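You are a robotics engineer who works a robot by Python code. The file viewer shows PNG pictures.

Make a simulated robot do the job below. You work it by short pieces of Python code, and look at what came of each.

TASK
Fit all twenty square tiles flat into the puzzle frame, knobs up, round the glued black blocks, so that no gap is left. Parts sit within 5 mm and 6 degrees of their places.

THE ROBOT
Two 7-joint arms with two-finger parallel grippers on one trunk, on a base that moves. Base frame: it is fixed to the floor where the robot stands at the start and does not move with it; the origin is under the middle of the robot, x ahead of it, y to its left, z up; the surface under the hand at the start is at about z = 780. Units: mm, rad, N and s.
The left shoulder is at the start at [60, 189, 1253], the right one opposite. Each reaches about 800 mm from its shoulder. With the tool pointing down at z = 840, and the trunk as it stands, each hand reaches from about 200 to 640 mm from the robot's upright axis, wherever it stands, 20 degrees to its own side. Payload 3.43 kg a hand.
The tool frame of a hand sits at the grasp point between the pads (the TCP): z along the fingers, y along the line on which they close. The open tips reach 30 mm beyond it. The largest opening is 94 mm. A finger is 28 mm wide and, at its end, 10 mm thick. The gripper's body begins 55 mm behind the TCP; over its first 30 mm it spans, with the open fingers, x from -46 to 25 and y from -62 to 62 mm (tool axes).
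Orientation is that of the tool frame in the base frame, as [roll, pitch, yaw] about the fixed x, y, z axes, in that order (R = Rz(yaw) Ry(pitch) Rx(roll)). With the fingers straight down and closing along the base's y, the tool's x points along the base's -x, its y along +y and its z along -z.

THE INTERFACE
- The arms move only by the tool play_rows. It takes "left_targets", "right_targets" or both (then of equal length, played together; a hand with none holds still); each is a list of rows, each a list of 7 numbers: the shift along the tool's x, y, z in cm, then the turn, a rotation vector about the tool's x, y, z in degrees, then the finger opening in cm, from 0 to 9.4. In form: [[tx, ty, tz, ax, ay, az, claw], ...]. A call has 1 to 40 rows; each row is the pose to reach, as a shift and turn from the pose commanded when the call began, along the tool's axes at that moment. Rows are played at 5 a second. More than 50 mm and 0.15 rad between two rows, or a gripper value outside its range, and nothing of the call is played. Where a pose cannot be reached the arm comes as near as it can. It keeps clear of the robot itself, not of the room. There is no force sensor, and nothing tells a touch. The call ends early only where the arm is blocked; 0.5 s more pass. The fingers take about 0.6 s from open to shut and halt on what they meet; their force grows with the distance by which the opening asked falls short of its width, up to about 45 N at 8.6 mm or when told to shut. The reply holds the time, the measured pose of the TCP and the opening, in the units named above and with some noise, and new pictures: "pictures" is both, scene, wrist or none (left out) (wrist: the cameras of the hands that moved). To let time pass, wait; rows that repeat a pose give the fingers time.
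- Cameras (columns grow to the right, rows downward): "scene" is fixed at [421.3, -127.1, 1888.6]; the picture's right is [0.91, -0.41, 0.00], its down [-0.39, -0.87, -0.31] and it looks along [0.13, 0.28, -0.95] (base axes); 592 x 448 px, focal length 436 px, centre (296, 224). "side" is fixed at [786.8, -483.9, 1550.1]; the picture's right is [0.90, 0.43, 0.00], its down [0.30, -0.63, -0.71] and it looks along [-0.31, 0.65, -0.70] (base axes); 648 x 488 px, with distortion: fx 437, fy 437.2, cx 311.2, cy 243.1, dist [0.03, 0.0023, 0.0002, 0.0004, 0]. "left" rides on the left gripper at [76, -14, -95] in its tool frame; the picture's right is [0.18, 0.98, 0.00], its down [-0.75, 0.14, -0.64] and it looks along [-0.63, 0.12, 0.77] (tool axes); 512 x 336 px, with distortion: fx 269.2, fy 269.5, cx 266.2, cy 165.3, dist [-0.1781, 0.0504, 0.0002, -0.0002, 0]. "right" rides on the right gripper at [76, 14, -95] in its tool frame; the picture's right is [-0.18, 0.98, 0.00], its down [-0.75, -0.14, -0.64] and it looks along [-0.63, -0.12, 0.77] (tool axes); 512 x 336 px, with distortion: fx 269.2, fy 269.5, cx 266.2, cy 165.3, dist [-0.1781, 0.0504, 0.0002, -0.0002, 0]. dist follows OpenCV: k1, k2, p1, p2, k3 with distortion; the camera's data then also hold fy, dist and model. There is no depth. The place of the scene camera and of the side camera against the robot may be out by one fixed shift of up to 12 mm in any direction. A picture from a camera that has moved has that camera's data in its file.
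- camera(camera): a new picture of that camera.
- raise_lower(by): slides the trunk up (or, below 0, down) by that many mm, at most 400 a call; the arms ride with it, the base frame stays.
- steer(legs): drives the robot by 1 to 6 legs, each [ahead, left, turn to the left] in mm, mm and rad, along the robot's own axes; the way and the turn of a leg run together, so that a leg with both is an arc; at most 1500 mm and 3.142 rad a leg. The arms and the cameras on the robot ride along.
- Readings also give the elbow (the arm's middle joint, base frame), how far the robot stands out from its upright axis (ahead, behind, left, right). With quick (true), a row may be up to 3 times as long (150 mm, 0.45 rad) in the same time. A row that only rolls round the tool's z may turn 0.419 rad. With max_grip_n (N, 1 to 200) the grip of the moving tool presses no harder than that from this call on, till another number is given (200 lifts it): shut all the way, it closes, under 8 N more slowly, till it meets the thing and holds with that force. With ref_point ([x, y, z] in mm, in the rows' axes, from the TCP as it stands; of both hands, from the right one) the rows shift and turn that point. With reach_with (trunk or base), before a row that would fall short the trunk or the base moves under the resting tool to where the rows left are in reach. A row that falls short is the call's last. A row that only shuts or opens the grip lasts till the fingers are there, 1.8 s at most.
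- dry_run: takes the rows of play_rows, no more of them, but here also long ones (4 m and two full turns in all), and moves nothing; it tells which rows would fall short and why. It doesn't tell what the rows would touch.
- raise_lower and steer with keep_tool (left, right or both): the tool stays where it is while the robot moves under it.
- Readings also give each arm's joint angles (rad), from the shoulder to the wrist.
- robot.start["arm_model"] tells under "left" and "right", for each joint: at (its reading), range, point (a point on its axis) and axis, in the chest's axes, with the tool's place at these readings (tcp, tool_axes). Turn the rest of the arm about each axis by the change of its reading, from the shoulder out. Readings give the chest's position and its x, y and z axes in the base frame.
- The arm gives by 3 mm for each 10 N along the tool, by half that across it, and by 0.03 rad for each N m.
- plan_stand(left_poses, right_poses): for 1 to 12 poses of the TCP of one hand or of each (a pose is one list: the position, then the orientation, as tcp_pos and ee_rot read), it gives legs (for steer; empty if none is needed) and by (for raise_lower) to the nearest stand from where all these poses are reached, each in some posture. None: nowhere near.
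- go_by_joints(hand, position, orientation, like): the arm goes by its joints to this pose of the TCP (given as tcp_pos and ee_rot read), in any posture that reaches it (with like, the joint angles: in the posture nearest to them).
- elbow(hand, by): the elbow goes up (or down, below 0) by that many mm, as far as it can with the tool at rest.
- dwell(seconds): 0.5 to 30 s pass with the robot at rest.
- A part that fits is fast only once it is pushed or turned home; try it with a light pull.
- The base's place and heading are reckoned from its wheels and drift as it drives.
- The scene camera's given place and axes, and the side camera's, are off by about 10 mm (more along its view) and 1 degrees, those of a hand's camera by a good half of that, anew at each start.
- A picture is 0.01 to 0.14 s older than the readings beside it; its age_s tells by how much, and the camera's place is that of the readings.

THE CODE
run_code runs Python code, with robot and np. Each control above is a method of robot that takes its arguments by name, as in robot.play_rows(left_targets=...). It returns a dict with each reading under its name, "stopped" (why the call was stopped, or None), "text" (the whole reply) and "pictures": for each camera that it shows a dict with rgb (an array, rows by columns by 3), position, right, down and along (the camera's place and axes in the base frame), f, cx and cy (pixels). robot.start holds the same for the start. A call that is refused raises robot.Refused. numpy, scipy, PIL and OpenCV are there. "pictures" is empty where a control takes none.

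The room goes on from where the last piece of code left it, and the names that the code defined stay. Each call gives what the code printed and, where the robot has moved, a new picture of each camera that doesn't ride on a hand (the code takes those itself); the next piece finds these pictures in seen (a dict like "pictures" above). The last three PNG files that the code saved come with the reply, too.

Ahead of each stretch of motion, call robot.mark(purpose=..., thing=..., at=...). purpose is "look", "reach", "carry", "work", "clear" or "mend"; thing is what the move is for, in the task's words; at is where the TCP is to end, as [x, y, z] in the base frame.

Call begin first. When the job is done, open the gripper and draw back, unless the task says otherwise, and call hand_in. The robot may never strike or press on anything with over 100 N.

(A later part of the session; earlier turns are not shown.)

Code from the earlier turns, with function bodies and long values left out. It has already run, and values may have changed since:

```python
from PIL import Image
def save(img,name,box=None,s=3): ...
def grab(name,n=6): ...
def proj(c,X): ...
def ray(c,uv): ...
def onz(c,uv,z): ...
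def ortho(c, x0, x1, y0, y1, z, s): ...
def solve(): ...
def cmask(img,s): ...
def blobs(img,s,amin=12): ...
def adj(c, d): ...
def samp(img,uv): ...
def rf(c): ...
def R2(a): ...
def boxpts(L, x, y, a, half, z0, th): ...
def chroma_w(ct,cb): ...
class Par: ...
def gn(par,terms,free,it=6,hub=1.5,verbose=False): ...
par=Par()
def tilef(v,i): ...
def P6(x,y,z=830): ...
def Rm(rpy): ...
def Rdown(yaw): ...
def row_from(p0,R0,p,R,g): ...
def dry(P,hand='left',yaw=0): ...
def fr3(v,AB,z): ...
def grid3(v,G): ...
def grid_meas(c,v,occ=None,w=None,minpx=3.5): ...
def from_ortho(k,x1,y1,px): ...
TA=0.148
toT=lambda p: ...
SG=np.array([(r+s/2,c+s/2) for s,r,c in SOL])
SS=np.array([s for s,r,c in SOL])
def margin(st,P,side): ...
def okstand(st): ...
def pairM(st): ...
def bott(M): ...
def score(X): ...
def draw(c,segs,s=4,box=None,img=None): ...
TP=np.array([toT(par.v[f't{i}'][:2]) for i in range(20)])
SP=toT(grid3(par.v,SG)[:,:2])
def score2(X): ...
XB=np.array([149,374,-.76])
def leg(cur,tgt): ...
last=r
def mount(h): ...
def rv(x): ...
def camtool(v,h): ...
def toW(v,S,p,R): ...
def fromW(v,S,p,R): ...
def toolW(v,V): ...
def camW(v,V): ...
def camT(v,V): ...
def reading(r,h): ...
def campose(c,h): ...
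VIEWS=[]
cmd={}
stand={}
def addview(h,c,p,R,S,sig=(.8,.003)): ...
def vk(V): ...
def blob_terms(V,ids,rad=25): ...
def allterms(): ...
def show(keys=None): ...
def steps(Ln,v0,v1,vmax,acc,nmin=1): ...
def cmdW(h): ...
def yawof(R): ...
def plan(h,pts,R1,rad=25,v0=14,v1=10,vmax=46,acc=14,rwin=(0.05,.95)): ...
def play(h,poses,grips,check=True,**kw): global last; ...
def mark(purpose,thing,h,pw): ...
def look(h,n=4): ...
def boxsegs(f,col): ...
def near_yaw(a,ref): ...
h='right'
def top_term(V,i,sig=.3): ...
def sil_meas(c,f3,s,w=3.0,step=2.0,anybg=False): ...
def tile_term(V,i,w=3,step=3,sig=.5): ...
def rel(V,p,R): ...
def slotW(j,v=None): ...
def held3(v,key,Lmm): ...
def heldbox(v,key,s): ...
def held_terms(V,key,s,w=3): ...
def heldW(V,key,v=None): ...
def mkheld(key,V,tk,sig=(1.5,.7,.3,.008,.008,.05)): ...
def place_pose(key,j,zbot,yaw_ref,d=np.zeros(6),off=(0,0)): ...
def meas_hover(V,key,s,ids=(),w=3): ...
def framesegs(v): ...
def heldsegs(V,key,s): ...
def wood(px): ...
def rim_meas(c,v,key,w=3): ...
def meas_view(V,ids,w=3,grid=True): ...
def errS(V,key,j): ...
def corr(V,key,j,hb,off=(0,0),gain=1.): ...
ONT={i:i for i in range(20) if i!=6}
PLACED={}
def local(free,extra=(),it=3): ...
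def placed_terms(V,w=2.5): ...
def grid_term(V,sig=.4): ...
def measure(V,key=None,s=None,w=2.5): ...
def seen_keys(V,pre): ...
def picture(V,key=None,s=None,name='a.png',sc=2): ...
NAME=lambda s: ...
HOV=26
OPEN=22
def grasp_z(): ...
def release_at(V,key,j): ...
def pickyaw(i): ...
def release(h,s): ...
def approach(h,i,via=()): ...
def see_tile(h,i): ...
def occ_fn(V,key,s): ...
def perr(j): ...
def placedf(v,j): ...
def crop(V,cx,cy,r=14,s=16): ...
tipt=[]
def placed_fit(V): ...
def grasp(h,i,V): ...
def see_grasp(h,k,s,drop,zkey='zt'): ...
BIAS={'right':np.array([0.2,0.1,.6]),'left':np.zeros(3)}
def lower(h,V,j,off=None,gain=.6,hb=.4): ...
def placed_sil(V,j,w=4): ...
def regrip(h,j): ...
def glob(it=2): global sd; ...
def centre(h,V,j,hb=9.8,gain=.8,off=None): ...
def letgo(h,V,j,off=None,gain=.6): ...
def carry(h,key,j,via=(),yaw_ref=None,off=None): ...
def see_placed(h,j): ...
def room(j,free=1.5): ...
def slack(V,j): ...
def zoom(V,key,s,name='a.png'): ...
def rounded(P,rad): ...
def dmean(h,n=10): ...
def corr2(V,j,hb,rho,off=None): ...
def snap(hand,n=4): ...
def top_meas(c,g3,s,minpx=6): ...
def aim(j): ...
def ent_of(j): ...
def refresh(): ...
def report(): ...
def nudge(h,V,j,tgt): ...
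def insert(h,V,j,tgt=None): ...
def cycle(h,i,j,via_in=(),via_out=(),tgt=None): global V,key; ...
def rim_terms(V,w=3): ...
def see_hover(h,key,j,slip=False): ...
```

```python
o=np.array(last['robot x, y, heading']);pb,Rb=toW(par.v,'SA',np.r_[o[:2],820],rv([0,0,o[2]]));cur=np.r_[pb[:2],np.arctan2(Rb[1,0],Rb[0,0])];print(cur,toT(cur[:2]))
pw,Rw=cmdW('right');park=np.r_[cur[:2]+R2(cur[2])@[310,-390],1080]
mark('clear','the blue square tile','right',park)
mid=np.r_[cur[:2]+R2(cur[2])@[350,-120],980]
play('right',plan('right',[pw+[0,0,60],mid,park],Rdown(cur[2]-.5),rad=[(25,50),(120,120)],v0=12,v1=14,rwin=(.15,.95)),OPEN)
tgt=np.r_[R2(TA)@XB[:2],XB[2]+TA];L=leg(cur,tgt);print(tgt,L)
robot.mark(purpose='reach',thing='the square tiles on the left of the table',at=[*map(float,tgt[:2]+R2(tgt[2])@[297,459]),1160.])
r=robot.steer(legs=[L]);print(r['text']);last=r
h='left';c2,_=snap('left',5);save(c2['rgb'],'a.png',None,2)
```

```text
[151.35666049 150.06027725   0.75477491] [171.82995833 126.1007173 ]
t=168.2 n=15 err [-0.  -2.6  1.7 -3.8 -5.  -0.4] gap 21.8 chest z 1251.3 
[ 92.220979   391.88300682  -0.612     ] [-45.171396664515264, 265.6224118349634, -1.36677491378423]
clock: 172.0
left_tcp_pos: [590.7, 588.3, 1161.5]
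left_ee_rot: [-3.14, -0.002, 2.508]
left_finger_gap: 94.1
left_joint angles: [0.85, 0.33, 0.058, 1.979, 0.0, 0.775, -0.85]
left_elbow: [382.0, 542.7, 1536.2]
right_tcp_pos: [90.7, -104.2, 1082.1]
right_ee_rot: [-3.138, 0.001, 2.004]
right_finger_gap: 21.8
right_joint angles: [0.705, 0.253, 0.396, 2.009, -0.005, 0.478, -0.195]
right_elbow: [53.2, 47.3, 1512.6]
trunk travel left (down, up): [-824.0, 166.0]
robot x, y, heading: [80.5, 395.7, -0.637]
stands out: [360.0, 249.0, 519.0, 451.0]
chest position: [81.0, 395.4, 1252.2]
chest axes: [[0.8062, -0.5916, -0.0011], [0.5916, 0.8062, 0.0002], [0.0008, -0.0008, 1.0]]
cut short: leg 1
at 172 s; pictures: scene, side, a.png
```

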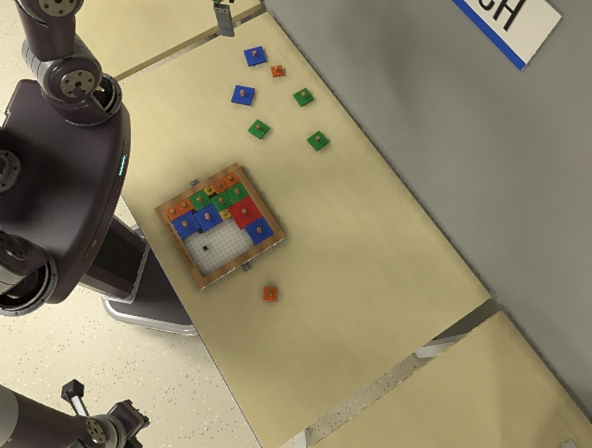

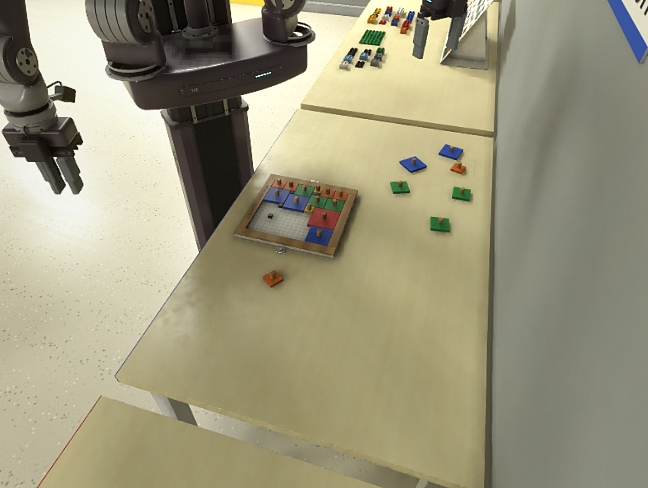

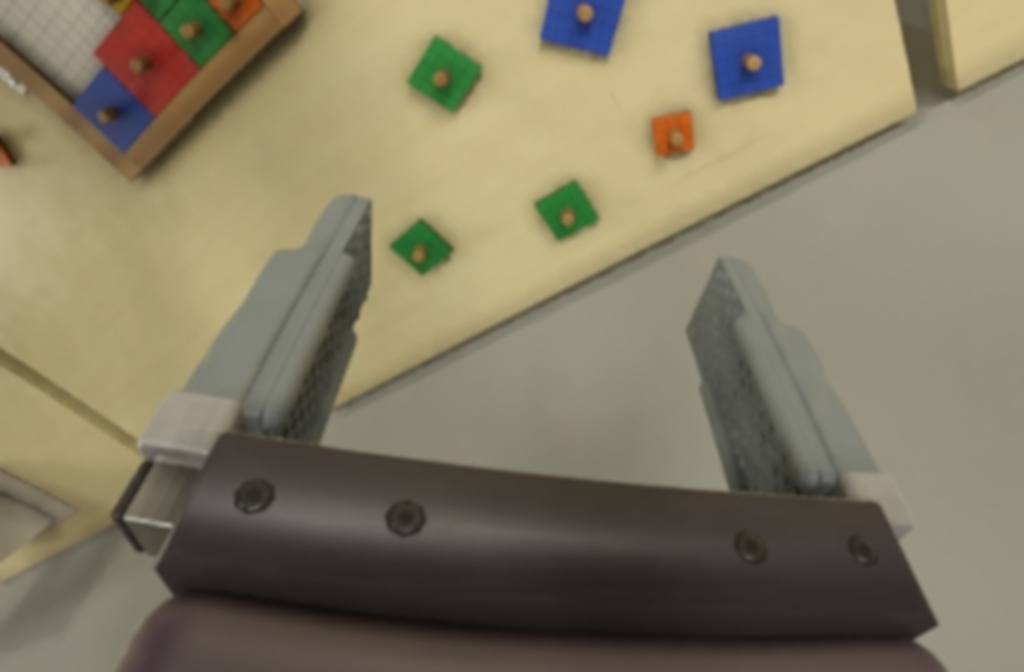

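```python
print(r['stopped'],{k:v for k,v in r.items() if k not in('text','pictures') and 'left' not in k and 'right' not in k})
(p,R),(p2,R2_)=reading(last,'left'),campose(c2,'left');print((p2-p).round(2))
cmd['left']=((p+p2)/2,R);cmd['right']=reading(last,'right');stand['left']='SB';stand['right']='SB'
par.add('SB',np.zeros(6),[40,40,1,.002,.002,.1])
V=addview('left',c2,*cmd['left'],'SB',(1,.003));V['grip']=94.1
# hand-picked centres in this picture
pk={4:(445,74),5:(421,246),3:(567,210),1:(673,133),0:(747,58)}
T=[(vk(V)+[f't{ONT[i]}'],lambda v,i=i,m=np.array(u)/2-.5,V=V:(proj(camW(v,V),np.r_[v[f't{ONT[i]}'][:2],v['zt'][0]+6])-m)) for i,u in pk.items()]
print(gn(par,T,['SB'],10,hub=20),par.v['SB'])
refresh()
for w in(4,2.5): measure(V,w=w);print(local(['SB',V['k'],'left']+seen_keys(V,r't\d'))[1:],par.v['SB'].round(4),par.v['left'].round(4))
o=np.array(last['robot x, y, heading']);pb,Rb=toW(par.v,'SB',np.r_[o[:2],820],rv([0,0,o[2]]));cur=np.r_[pb[:2],np.arctan2(Rb[1,0],Rb[0,0])];XBt=np.r_[toT(cur[:2]),cur[2]-TA];print(XBt)
print([(i,round(margin(XBt,TP,1)[i])) for i in ONT],[(chr(97+j),round(margin(XBt,SP,1)[j])) for j in range(20) if j not in PLACED])
picture(V)
```

```text
None {'stopped': None, 'clock': 172.0, 'robot x, y, heading': [80.5, 395.7, -0.637], 'stands out': [360.0, 249.0, 519.0, 451.0], 'chest position': [81.0, 395.4, 1252.2], 'chest axes': [[0.8062, -0.5916, -0.0011], [0.5916, 0.8062, 0.0002], [0.0008, -0.0008, 1.0]], 'cut short': 'leg 1'}
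[-0.27  0.24 -1.59]
({'SB': array([2.27949713, 1.67344225, 0.95116131, 0.00195837, 0.0019739 , 0.00622642])}, np.float64(0.43894180792100373), 10) [16.14386136 15.55644754  0.40290622  0.00050782 -0.00040692  0.02965143]
(np.float64(0.37861182284051853), 2087) [13.2804 16.3311  0.1838  0.0003 -0.0008  0.0283] [-1.6574 -2.908  -3.9425  0.0026 -0.0055 -0.0007]
(np.float64(0.3753391043025231), 2101) [13.2645 16.4807  0.2597  0.0003 -0.0009  0.0285] [-1.6614 -2.9061 -3.9519  0.0026 -0.0055 -0.0007]
[148.00963681 383.98275371  -0.75654931]
[(0, 49), (1, 46), (2, 178), (3, 37), (4, 190), (5, 52), (15, 57)] [('g', 169), ('j', 127), ('m', 92), ('n', 125), ('q', 49), ('s', 73), ('t', 98)]
at 172 s; pictures: a.png
```

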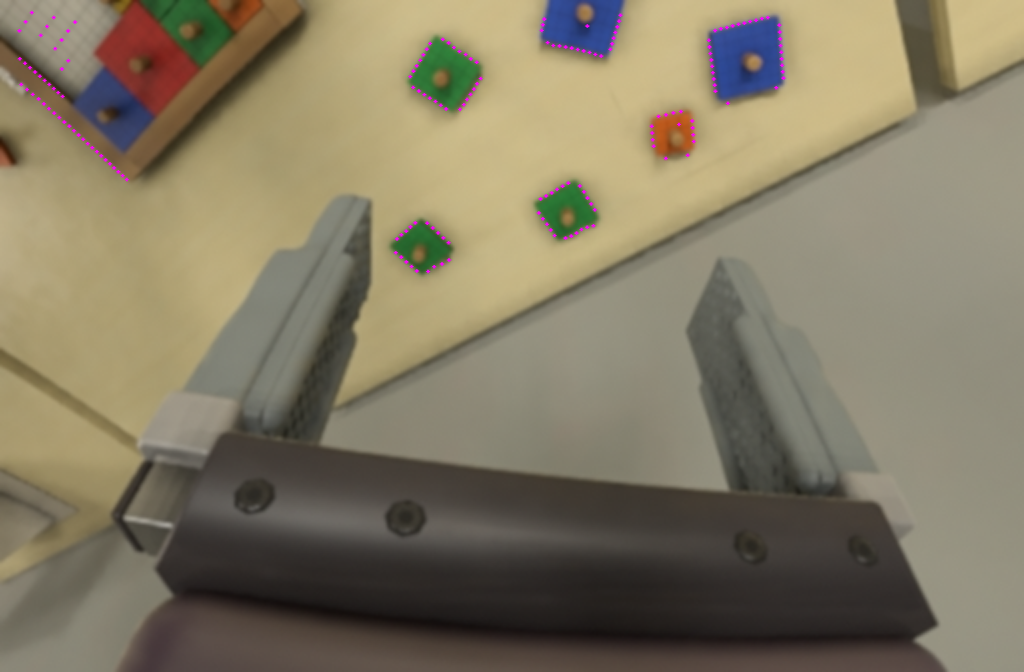

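```python
i=4;x,y,a=par.v[f't{ONT[i]}'];zh=grasp_z()+HOV+4
mark('reach',NAME(4),h,[x,y,grasp_z()])
play(h,plan(h,[[x,y,zh+90],[x,y,zh]],Rdown(pickyaw(i)),rad=[(150,60)],v1=6,rwin=(0,.85)),OPEN)
V=see_tile(h,i);picture(V,name='b.png')
VL=[W_ for W_ in VIEWS if W_['h']=='left']
cT=camT(par.v,V);spotsL=[]
for sg in(-1,1):
    for W_,g in((VL[1],94.1),(V,V['grip'])):
        u=proj(cT,[par.v['fw'][0],sg*(g/2+.8),30]);spotsL.append((W_,int(round(u[0])),int(round(u[1])),sg,g,u))
ims=[crop(W_,x_,y_) for W_,x_,y_,_,_,_ in spotsL]
print([((s_[5]-[s_[1]-14,s_[2]-14]+.5)*16).round() for s_ in spotsL])
Image.fromarray(np.vstack([np.hstack(ims[:2]),np.hstack(ims[2:])])).save('a.png')
```

```text
t=175.6 n=13 err [-1.6  2.5  0.8 -0.2 -1.2 -4.3] gap 21.7 chest z 1252.2 
tile 4 shift [-0.17 -0.09  0.  ] d [-0.39 -1.12 -0.61] pts 84 e 0.41
[array([226., 236.]), array([237., 225.]), array([230., 232.]), array([240., 228.])]
at 176 s; pictures: scene, side, b.png, a.png
```

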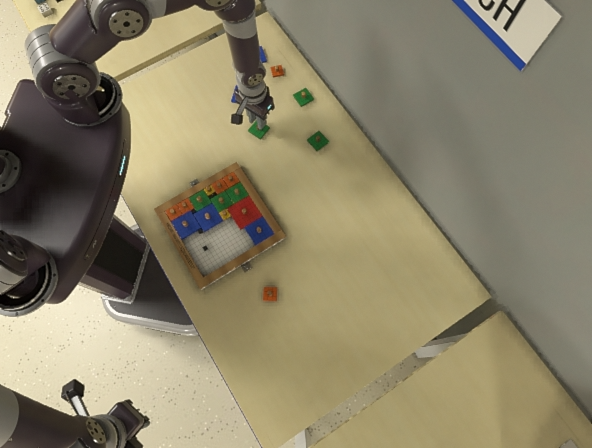

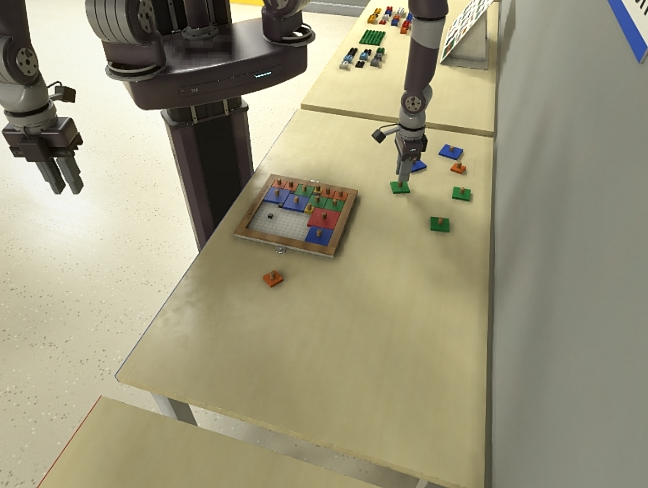

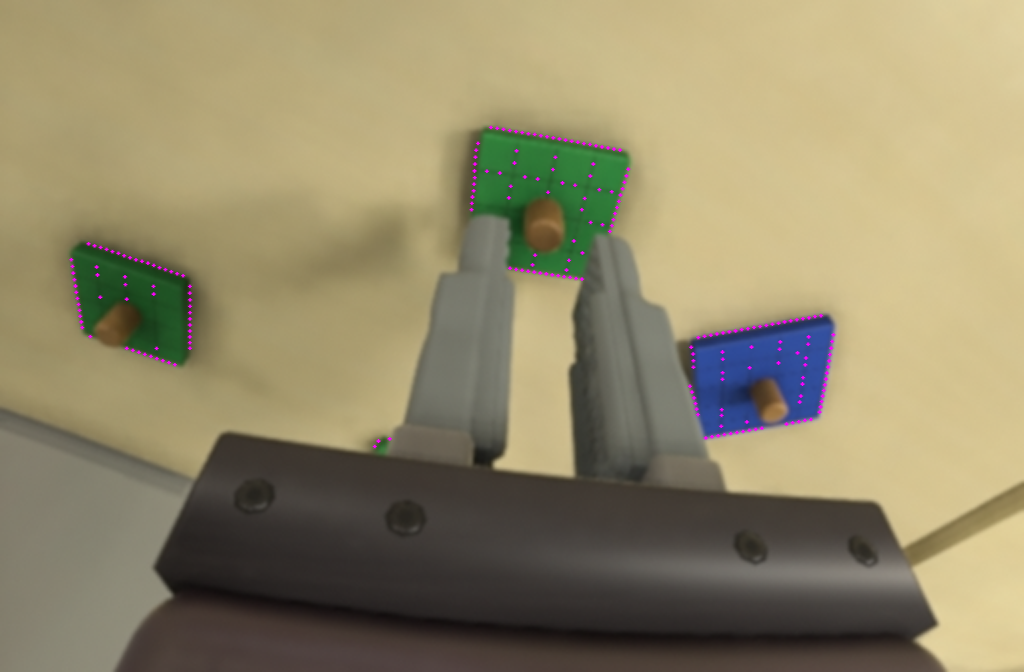

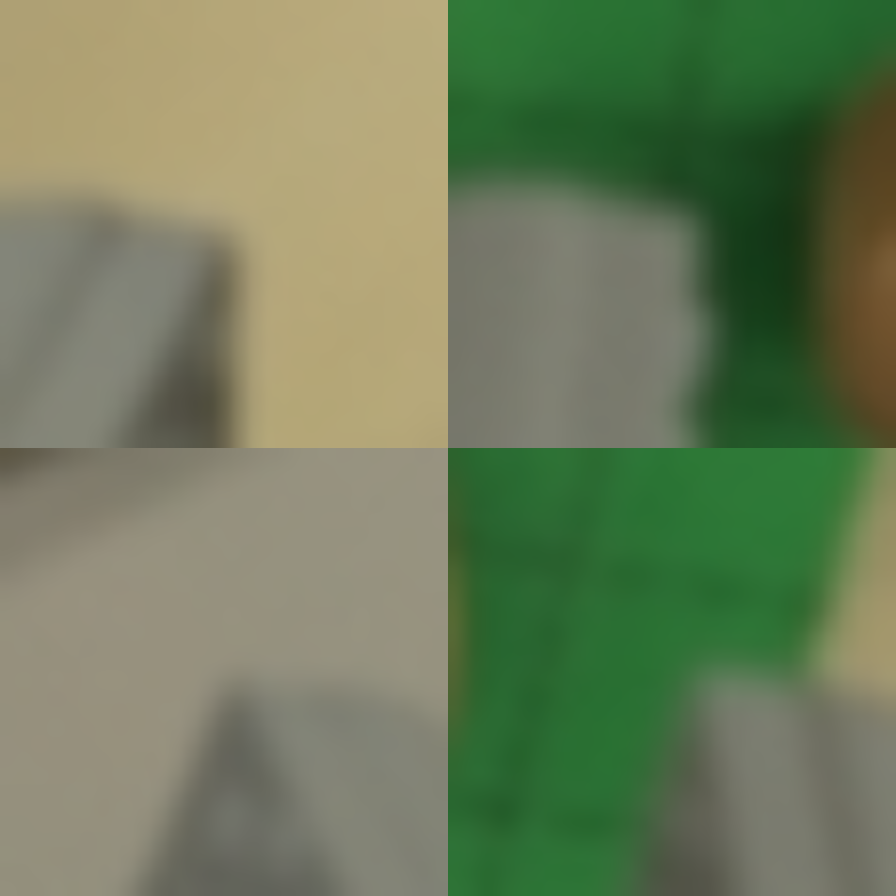

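```python
pxL=[(243,230),(257,209),(228,225),(240,213)]
for s_,px in zip(spotsL,pxL):
    m=np.array(px)/16-.5+[s_[1]-14,s_[2]-14]
    tipt.append((['left','fw','fy'],lambda v,m=m,sg=s_[3],g=s_[4]:(proj(camT(v,VIEWS[1]),[v['fw'][0],sg*(g/2+v['fy'][0]),30])-m)/.3))
glob(3);print([(t[1](par.v)*.3).round(2) for t in tipt[-4:]],par.v[V['k']].round(3),par.v['fw'],par.v['fy'])
V,key=grasp(h,4,V);picture(V,key,4,'b.png');BIAS['left']=par.v[V['k']][:3]*.5;refresh()
V=carry(h,key,9,off=ent_of(9));picture(V,key,4)
```

```text
global 0.244 32273 18
right [-4.1733  2.6104 -3.2434  0.0008 -0.0118 -0.0061] [0.108 0.154 0.186 0.001 0.001 0.001]
left [-1.9458 -2.8926 -4.868  -0.0001 -0.0051 -0.0009] [0.28  0.305 0.378 0.002 0.002 0.001]
zt [779.7777] [0.598]
zf [788.1526] [0.593]
zr [794.4796] [0.594]
th [7.9955] [0.019]
gap [1.2799] [0.028]
fr [379.6236 299.8922   0.1468] [0.068 0.06  0.001]
SA [  5.5321 -11.089    0.0472  -0.0022  -0.0031  -0.033 ] [0.183 0.126 0.584 0.001 0.001 0.001]
SB [12.6194 16.3077 -0.3825  0.0006 -0.0015  0.0271] [1.068 0.819 0.723 0.002 0.002 0.003]
{'b': [0.36, -0.52, -0.18], 'c': [0.7, -0.82, -0.03], 'a': [0.23, -0.04, -0.31], 'e': [-0.26, 0.24, -0.36], 'f': [-0.03, -0.06, 0.14], 'h': [0.28, -0.39, 0.58], 'i': [0.73, -0.0, -0.28], 'k': [-0.13, -1.07, -0.41], 'l': [0.82, -1.11, 0.12], 'd': [0.6, -0.7, -0.08], 'o': [0.3, 0.14, 0.12], 'r': [0.58, 0.69, 0.04], 'p': [0.15, 0.52, -0.07]}
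[array([-0.06, -0.15]), array([-0.59,  0.48]), array([-0.  , -0.18]), array([0.21, 0.34])] [-0.07  -0.458 -0.585  0.003 -0.004 -0.001] [12.9195488] [0.75939953]
t=177.4 n=4 err [ 0.   0.9  2.4  2.  -3.   1. ] gap 10.6 chest z 1252.2 
held [-0.112 -0.352 34.495  0.004  0.007  0.001] sd [0.095 0.054 0.163 0.004 0.004 0.003] d [ 0.32 -1.3   0.94] pts 83 e 0.53
t=181.3 n=14 err [-0.1  1.5  1.   1.4 -3.4  0.1] gap 10.6 chest z 1255.0 
slot j err [ 1.04 -1.51 13.78 -0.03  8.38 10.39] d [ 1.82 -0.59  0.73] sd [0.06 0.05 0.07] lines (10, 0.65) outline (54, 0.28) room [2.18 3.   0.43 3.  ]
at 181 s; pictures: scene, side, b.png, a.png
```

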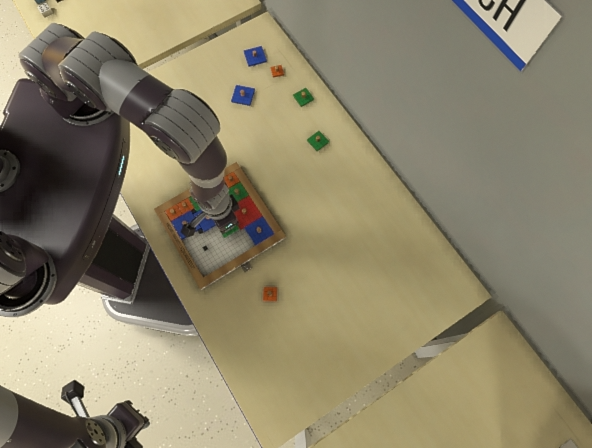

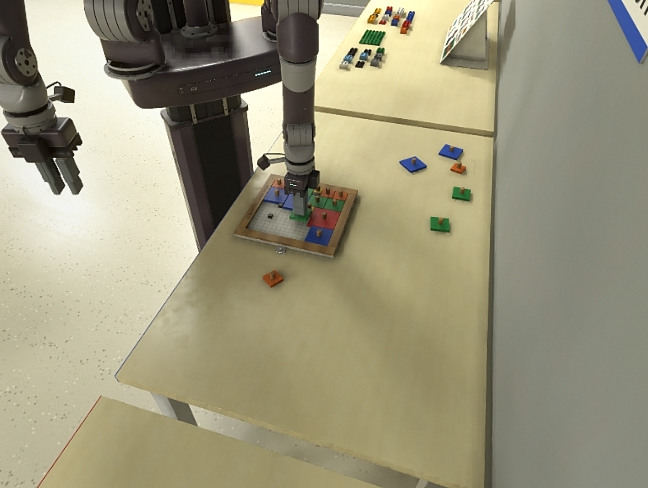

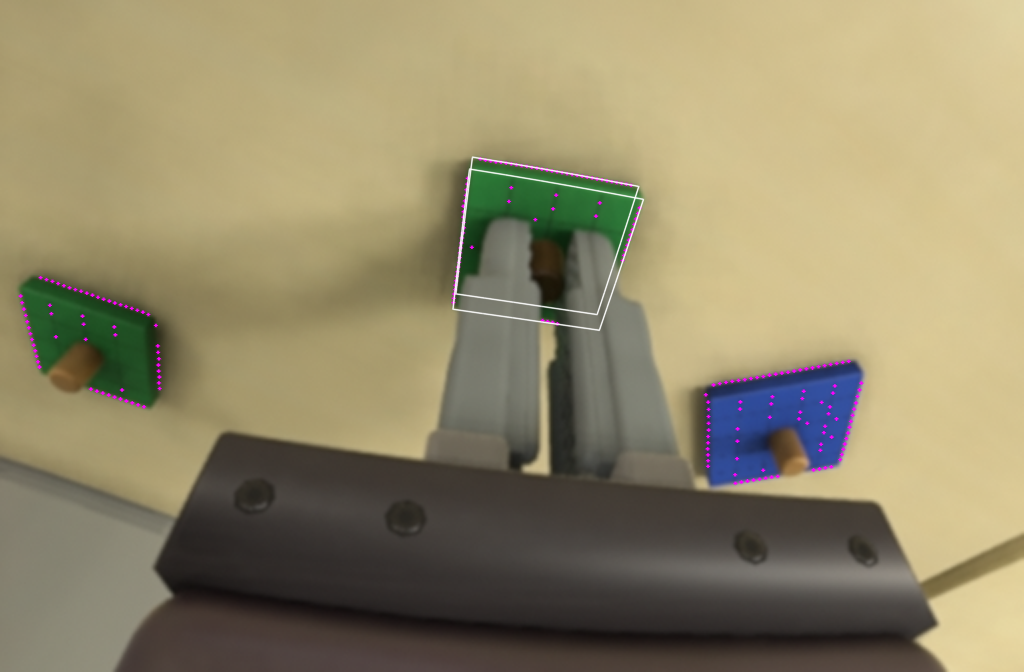

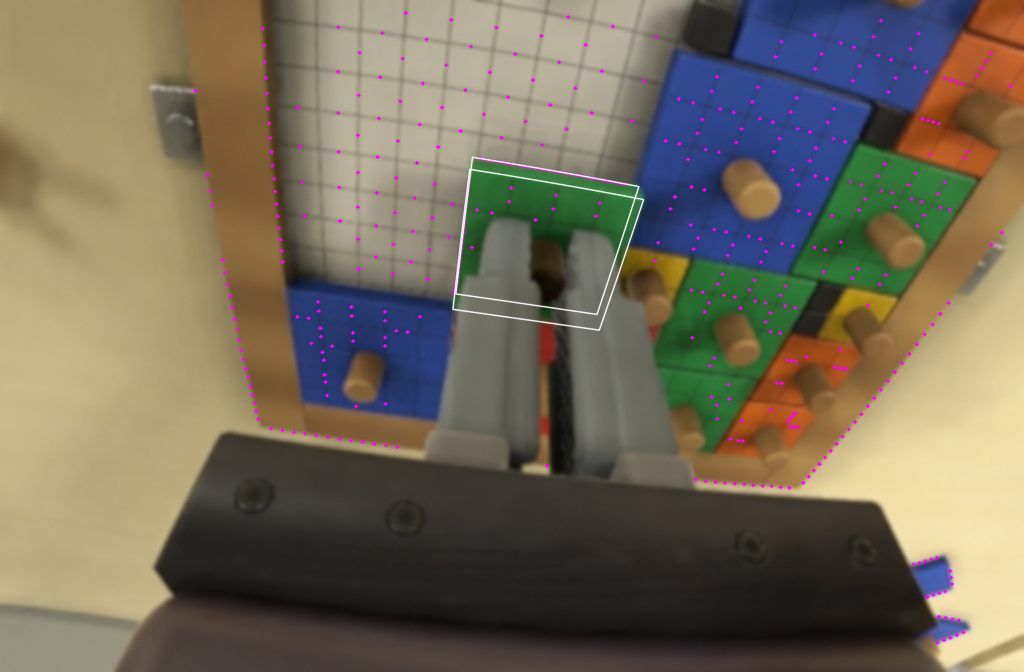

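```python
glob(2);print(errS(V,key,9).round(2),par.v[V['k']].round(3),par.v[key].round(3))
V=insert(h,V,9,tgt=(.4,0.));picture(V);report()
```

```text
global 0.244 32895 12
right [-4.1708  2.6114 -3.264   0.0008 -0.0119 -0.0061] [0.108 0.153 0.186 0.001 0.001 0.001]
left [-1.7983 -2.9747 -5.0562 -0.0011 -0.0059 -0.0004] [0.254 0.276 0.354 0.002 0.002 0.001]
zt [779.755] [0.579]
zf [788.1393] [0.575]
zr [794.4661] [0.575]
th [7.9975] [0.019]
gap [1.2804] [0.027]
fr [379.5982 299.8884   0.1465] [0.059 0.053 0.001]
SA [  5.5106 -11.1121   0.0164  -0.0022  -0.0031  -0.0332] [0.178 0.121 0.568 0.001 0.001 0.001]
SB [13.7286 15.594  -0.1417  0.0006 -0.0016  0.0287] [0.6   0.485 0.639 0.001 0.001 0.002]
{'b': [0.29, -0.47, -0.13], 'c': [0.73, -0.8, -0.01], 'a': [0.22, 0.07, -0.28], 'e': [-0.16, 0.33, -0.33], 'f': [0.07, -0.01, 0.18], 'h': [0.29, -0.37, 0.59], 'i': [0.75, 0.01, -0.27], 'k': [-0.09, -1.15, -0.34], 'l': [0.92, -1.12, 0.19], 'd': [0.68, -0.74, 0.04], 'o': [0.26, 0.08, 0.12], 'r': [0.58, 0.67, 0.06], 'p': [0.23, 0.48, -0.07]}
[ 1.03 -1.52 13.77 -0.05  8.56 10.79] [ 0.802  0.212  0.313 -0.002  0.001 -0.   ] [-0.06  -0.302 34.307  0.008  0.009  0.003]
t=182.2 n=2 err [-0.2  1.   1.3  1.4 -3.5 -0.4] gap 10.6 chest z 1255.0 
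slot j err [-1.24 -0.99 10.   -0.02  9.3  13.36] d [-0.1   0.35  0.61] sd [0.05 0.04 0.05] lines (10, 0.58) outline (56, 0.34) room [2.22 3.   0.43 3.  ]
t=183.3 n=4 err [-0.7  1.2  1.5  1.4 -3.5 -0.4] gap 10.6 chest z 1255.0 
slot j err [ 0.5  -0.3   0.53 -0.09 10.   14.41] d [-0.09 -0.32  1.14] sd [0.04 0.04 0.04] lines (10, 0.44) outline (56, 0.68) room [2.22 3.   0.51 3.  ]
t=183.9 n=1 err [ 0.4  0.   1.7  2.4 -3.4 -0.4] gap 21.8 chest z 1255.0 
placed j [ 0.41 -0.2  -0.21] pts 5 rms 0.18
{'a': [0.21, 0.07, -0.25], 'b': [0.26, -0.45, -0.14], 'c': [0.69, -0.89, -0.06], 'd': [0.73, -0.73, -0.03], 'e': [-0.11, 0.33, -0.32], 'f': [0.09, -0.04, 0.19], 'h': [0.29, -0.45, 0.6], 'i': [0.75, 0.01, -0.27], 'j': [0.41, -0.2, -0.21], 'k': [-0.08, -1.2, -0.32], 'l': [0.94, -0.96, 0.3], 'o': [0.27, 0.01, 0.0], 'p': [0.22, 0.41, -0.08], 'r': [0.58, 0.67, 0.06]}
at 184 s; pictures: scene, side, a.png
```

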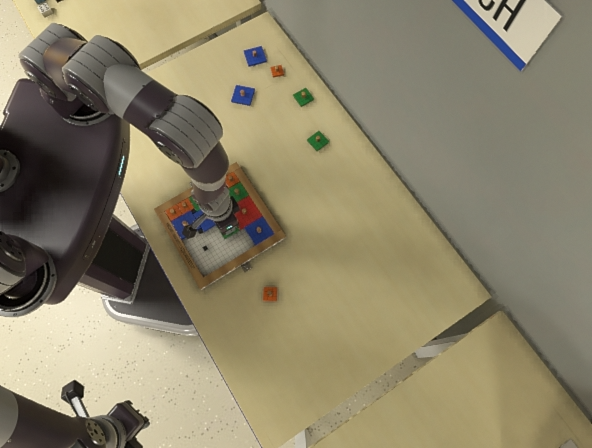

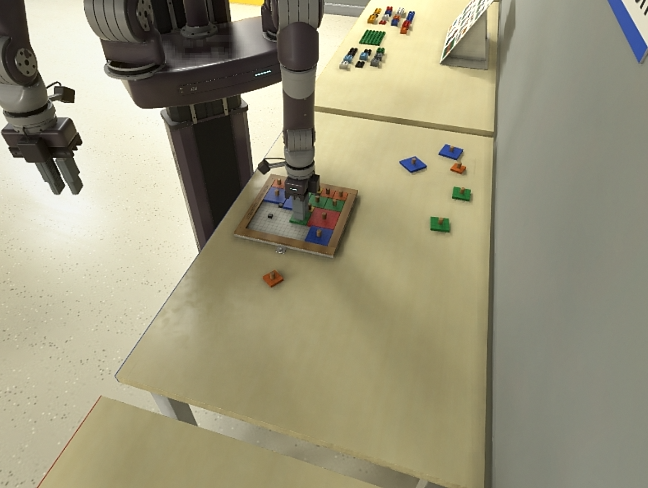

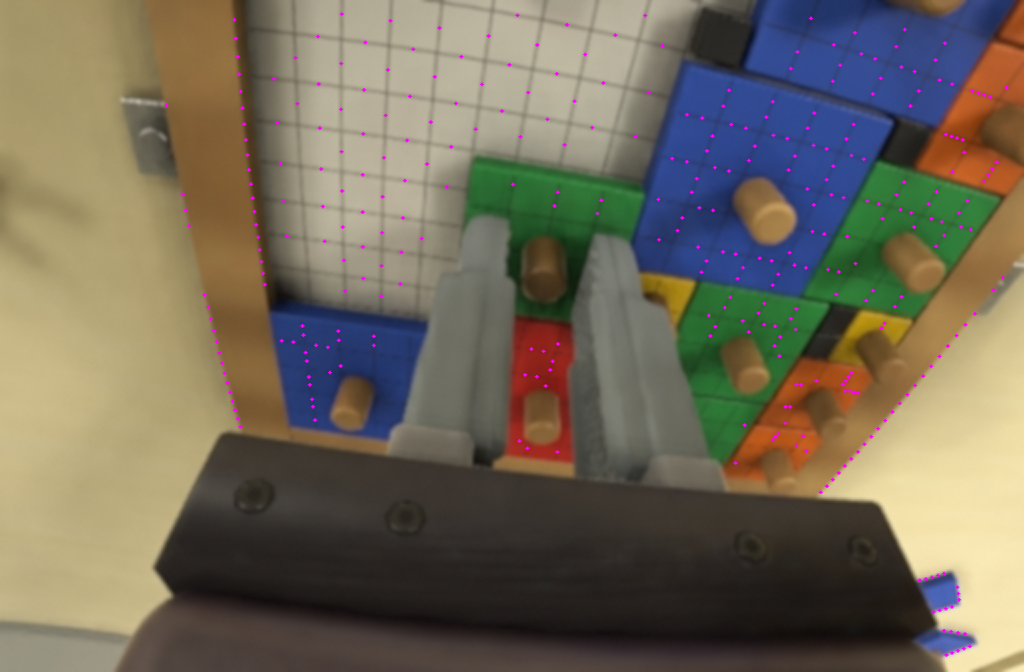

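```python
cycle(h,2,6,tgt=(.4,-.4))
```

```text
t=187.7 n=14 err [-1.3  0.4  1.2 -2.1 -0.2  2. ] gap 21.8 chest z 1255.2 
tile 2 shift [-0.53 -1.1   0.  ] d [-0.51 -0.59 -0.31] pts 115 e 0.35
t=189.3 n=4 err [-1.4  1.3  0.4 -3.   2.   1.7] gap 10.9 chest z 1255.2 
held [-0.605 -0.26  33.683  0.008  0.004  0.002] sd [0.084 0.042 0.157 0.004 0.004 0.002] d [-0.48 -1.26  0.31] pts 122 e 0.25
t=193.8 n=17 err [-0.   1.1  2.1 -3.  -2.1 -1.7] gap 10.9 chest z 1255.8 
slot g err [-1.66 -0.22 14.6  -0.11  3.69 15.  ] d [-0.83  0.24  1.63] sd [0.06 0.06 0.05] lines (23, 0.57) outline (39, 0.26) room [2.22 3.   0.7  1.5 ]
t=194.6 n=2 err [-0.6  1.2  0.6 -3.  -2.1 -2.8] gap 10.9 chest z 1253.4 
slot g err [-0.27 -0.07  8.84 -0.11  1.14 15.92] d [-0.03  0.51  0.74] sd [0.05 0.05 0.04] lines (23, 0.43) outline (38, 0.2) room [2.22 3.   0.7  1.5 ]
t=195.7 n=4 err [-0.7  1.7  2.3 -3.  -2.1 -3.9] gap 10.9 chest z 1253.4 
slot g err [-0.23 -0.04  1.63 -0.12  0.67 15.28] d [-0.95  0.6   2.34] sd [0.04 0.05 0.03] lines (24, 0.51) outline (40, 0.42) room [2.22 3.   0.85 1.5 ]
t=196.3 n=2 err [-2.3  2.8  1.2 -2.  -1.9 -3.9] gap 22.0 chest z 1253.4 
placed g [ 0.26  0.16 -0.11] pts 21 rms 0.23
{'a': [0.32, -0.07, -0.27], 'b': [0.22, -0.53, -0.13], 'c': [0.62, -0.63, -0.15], 'd': [0.65, -0.84, -0.04], 'e': [-0.06, 0.24, -0.25], 'f': [0.1, -0.05, 0.19], 'g': [0.26, 0.16, -0.11], 'h': [0.29, -0.52, 0.57], 'i': [0.75, -0.07, -0.26], 'j': [0.34, -0.08, -0.05], 'k': [-0.06, -1.26, -0.21], 'l': [0.99, -0.69, 0.34], 'o': [0.27, 0.01, 0.0], 'p': [0.32, 0.4, -0.05], 'r': [0.58, 0.67, 0.06]}
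at 196 s; pictures: scene, side, b.png, a.png
```

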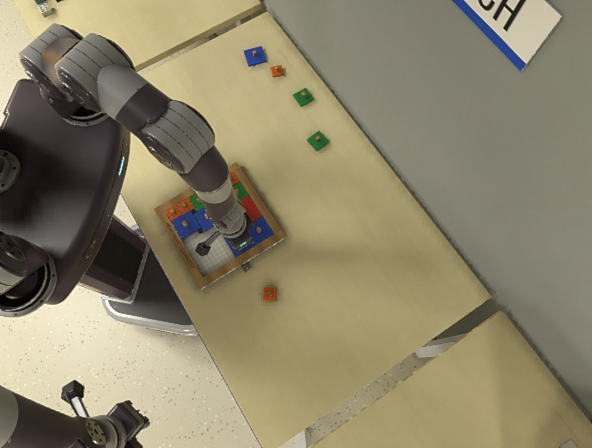

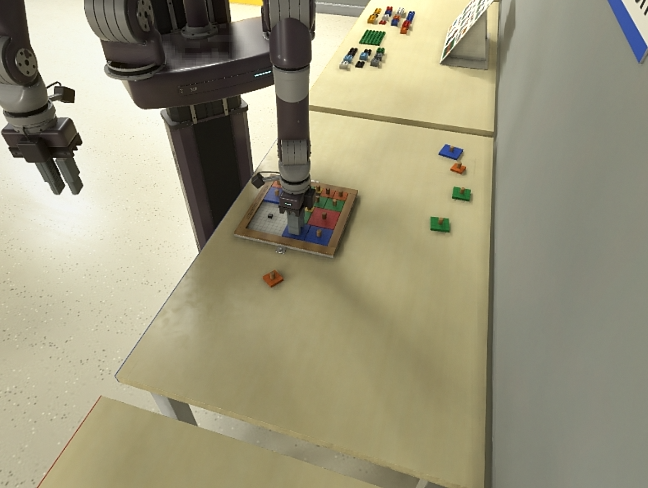

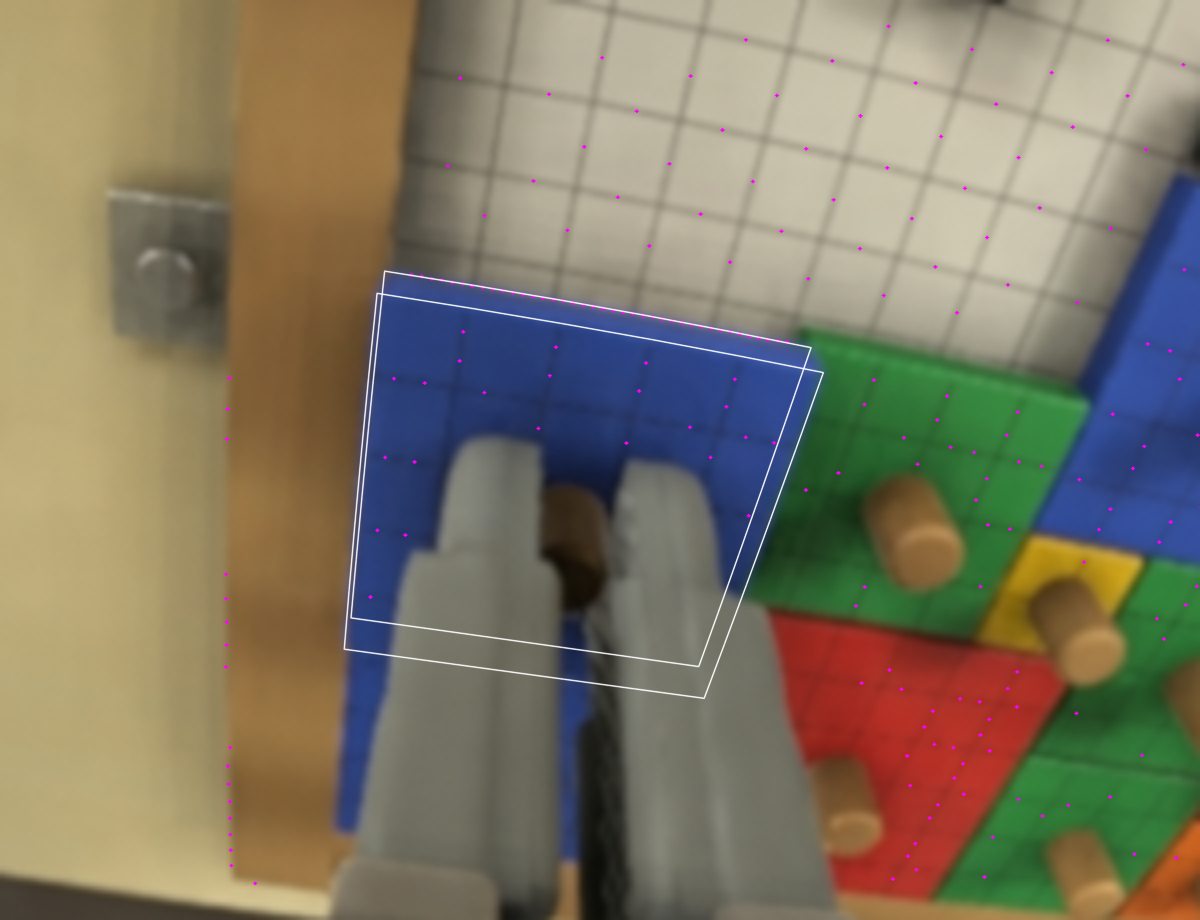

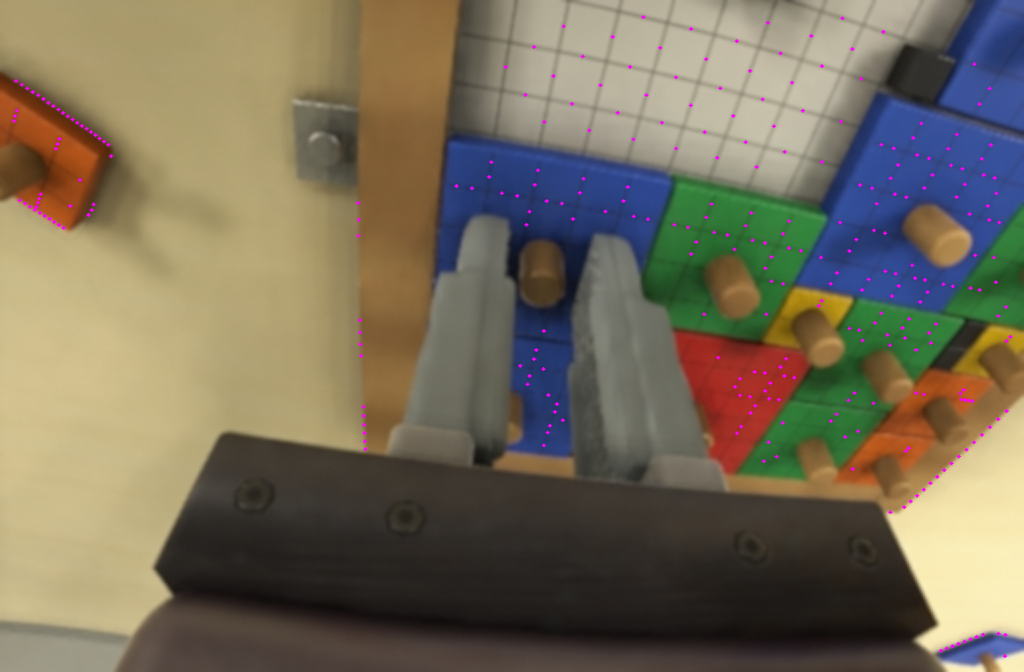

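```python
cycle(h,5,12,tgt=(.3,.2))
```

```text
t=199.9 n=13 err [-2.   1.7  0.8 -0.  -1.8  1.9] gap 22.0 chest z 1255.6 
tile 5 shift [-0.1 -0.3  0. ] d [-0.45  0.48 -0.45] pts 83 e 0.39
t=201.5 n=4 err [-1.4  1.5  1.2  2.4  1.9  1.2] gap 10.5 chest z 1255.6 
held [-1.078 -0.307 33.883  0.006  0.003  0.001] sd [0.13  0.055 0.254 0.004 0.004 0.003] d [-0.89 -0.76  0.44] pts 83 e 0.41
t=205.6 n=16 err [-1.2  0.2  0.3 -1.2  0.2 -2.7] gap 10.5 chest z 1256.8 
slot m err [-0.24 -1.86 13.55 -0.18  5.39 12.29] d [-0.38 -0.28  1.09] sd [0.06 0.06 0.07] lines (9, 0.72) outline (49, 0.27) room [1.8  1.5  0.66 3.  ]
t=206.3 n=2 err [-1.5  1.2  1.9 -1.2  0.2 -4.6] gap 10.5 chest z 1256.8 
slot m err [-0.24 -0.72 10.09 -0.23  4.93 13.74] d [-0.73  0.54  1.48] sd [0.05 0.05 0.05] lines (9, 0.66) outline (42, 0.26) room [1.8  1.5  0.65 3.  ]
t=207.4 n=4 err [-1.   1.9  1.1  0.7  0.4 -4.6] gap 10.5 chest z 1256.9 
slot m err [-0.23  0.63  0.02 -0.23  5.19 15.2 ] d [-1.11  0.49  1.49] sd [0.04 0.04 0.04] lines (9, 0.62) outline (46, 1.18) room [1.8  1.5  0.76 3.  ]
t=207.9 n=1 err [-1.2  1.9  0.3  0.7  0.4 -4.6] gap 21.5 chest z 1256.8 
placed m [-0.28  0.4  -0.05] pts 5 rms 0.19
{'a': [0.32, -0.09, -0.27], 'b': [0.22, -0.53, -0.13], 'c': [0.69, -0.53, -0.2], 'd': [0.64, -0.88, 0.01], 'e': [-0.03, 0.25, -0.18], 'f': [0.09, -0.06, 0.17], 'g': [0.23, 0.13, -0.08], 'h': [0.29, -0.55, 0.57], 'i': [0.75, -0.07, -0.26], 'j': [0.32, -0.11, -0.08], 'k': [-0.06, -1.11, -0.14], 'l': [1.0, -0.55, 0.17], 'm': [-0.28, 0.4, -0.05], 'o': [0.3, -0.05, 0.05], 'p': [0.26, 0.4, -0.14], 'r': [0.58, 0.61, -0.05]}
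at 208 s; pictures: scene, side, b.png, a.png
```

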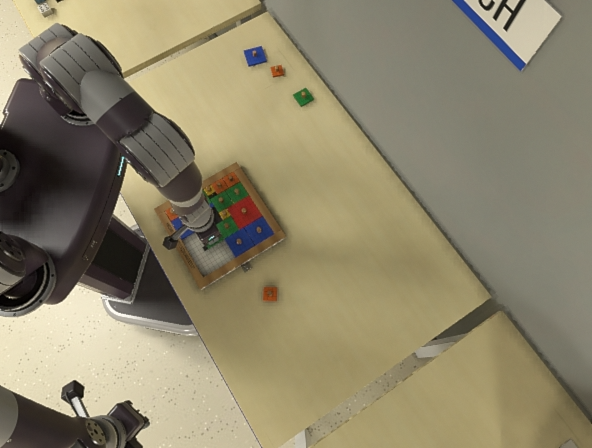

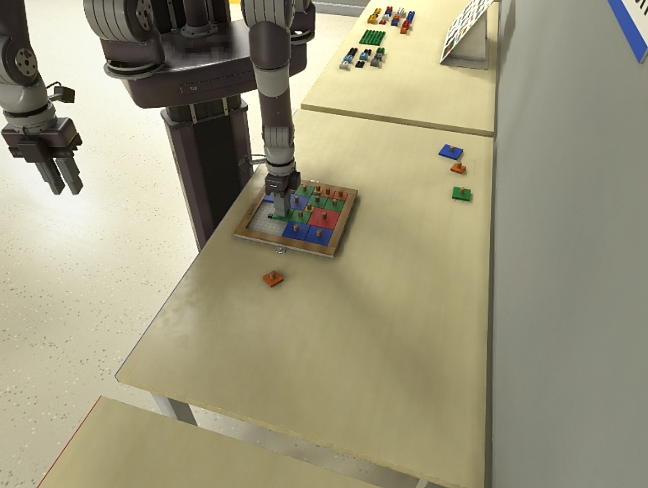

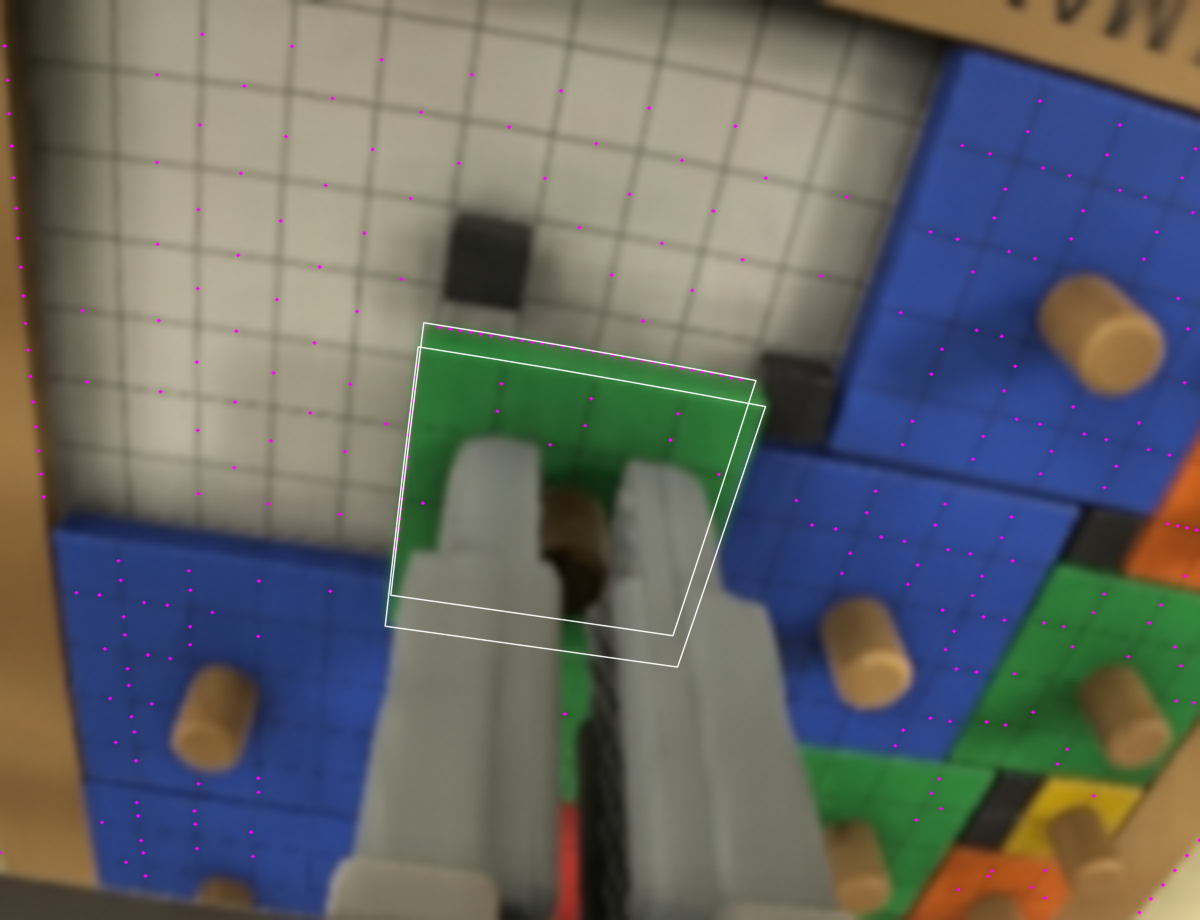

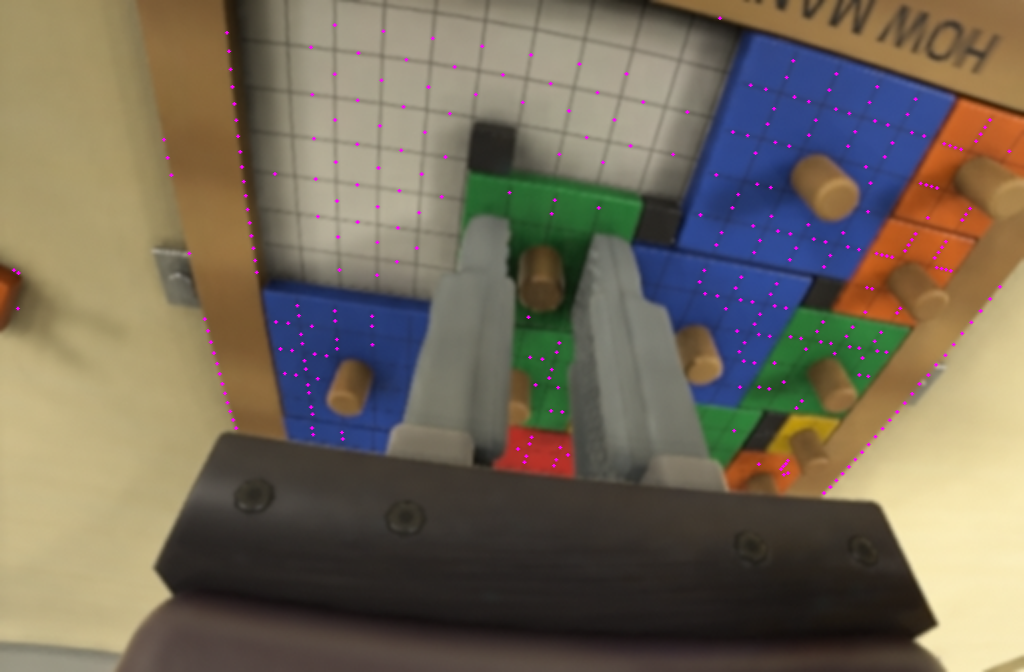

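```python
cycle(h,0,13,tgt=(.5,0.))
```

```text
t=212.4 n=17 err [-2.7  1.2  1.2 -0.1  4.5  1.6] gap 21.5 chest z 1257.4 
tile 0 shift [ 0.09 -0.15  0.  ] d [-1.28  0.47 -0.37] pts 117 e 0.4
t=214.2 n=4 err [-1.5  1.8  1.3  0.1 -0.6 -1. ] gap 10.7 chest z 1257.4 
held [ 0.748  0.004 33.817  0.003  0.002  0.003] sd [0.081 0.04  0.152 0.003 0.004 0.002] d [-0.25  1.39  0.5 ] pts 132 e 0.47
t=219.3 n=21 err [-1.   1.1  1.3 -0.8 -3.8 -0.3] gap 10.7 chest z 1257.6 
slot n err [-1.41  0.5  13.41  0.04  2.08  6.62] d [-0.98  0.75  1.01] sd [0.08 0.07 0.08] lines (25, 0.75) outline (36, 0.29) room [1.7 3.  1.5 1.5]
t=220.0 n=2 err [-1.5  1.9  1.2  1.4 -3.5  0.2] gap 10.7 chest z 1257.6 
slot n err [-0.96  0.06 10.07  0.05  1.32  6.28] d [-0.68  0.43  1.33] sd [0.06 0.06 0.06] lines (25, 0.72) outline (35, 0.21) room [1.71 3.   1.5  1.5 ]
t=221.3 n=4 err [-1.1  1.7  2.3 -0.8 -3.8  0.2] gap 10.7 chest z 1257.6 
slot n err [ 0.66 -0.06 -0.31  0.    1.16  6.35] d [-0.79  0.32  1.02] sd [0.05 0.06 0.05] lines (27, 0.63) outline (36, 0.63) room [1.71 3.   1.5  1.5 ]
t=221.8 n=1 err [-1.1  1.6  0.2  1.4 -3.5  0.2] gap 21.6 chest z 1257.5 
placed n [ 0.53 -0.03 -0.04] pts 21 rms 0.27
{'a': [0.32, -0.09, -0.27], 'b': [0.22, -0.48, -0.15], 'c': [0.68, -0.4, -0.31], 'd': [0.64, -0.8, -0.02], 'e': [-0.08, 0.26, -0.21], 'f': [0.02, -0.01, 0.12], 'g': [0.1, 0.24, -0.02], 'h': [0.29, -0.44, 0.55], 'i': [0.75, -0.02, -0.27], 'j': [0.26, -0.12, -0.04], 'k': [-0.16, -1.14, -0.12], 'l': [0.94, -0.06, -0.14], 'm': [-0.12, 0.4, 0.06], 'n': [0.53, -0.03, -0.04], 'o': [0.21, -0.16, 0.02], 'p': [0.2, 0.29, -0.08], 'r': [0.58, 0.61, -0.05]}
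at 222 s; pictures: scene, side, b.png, a.png
```

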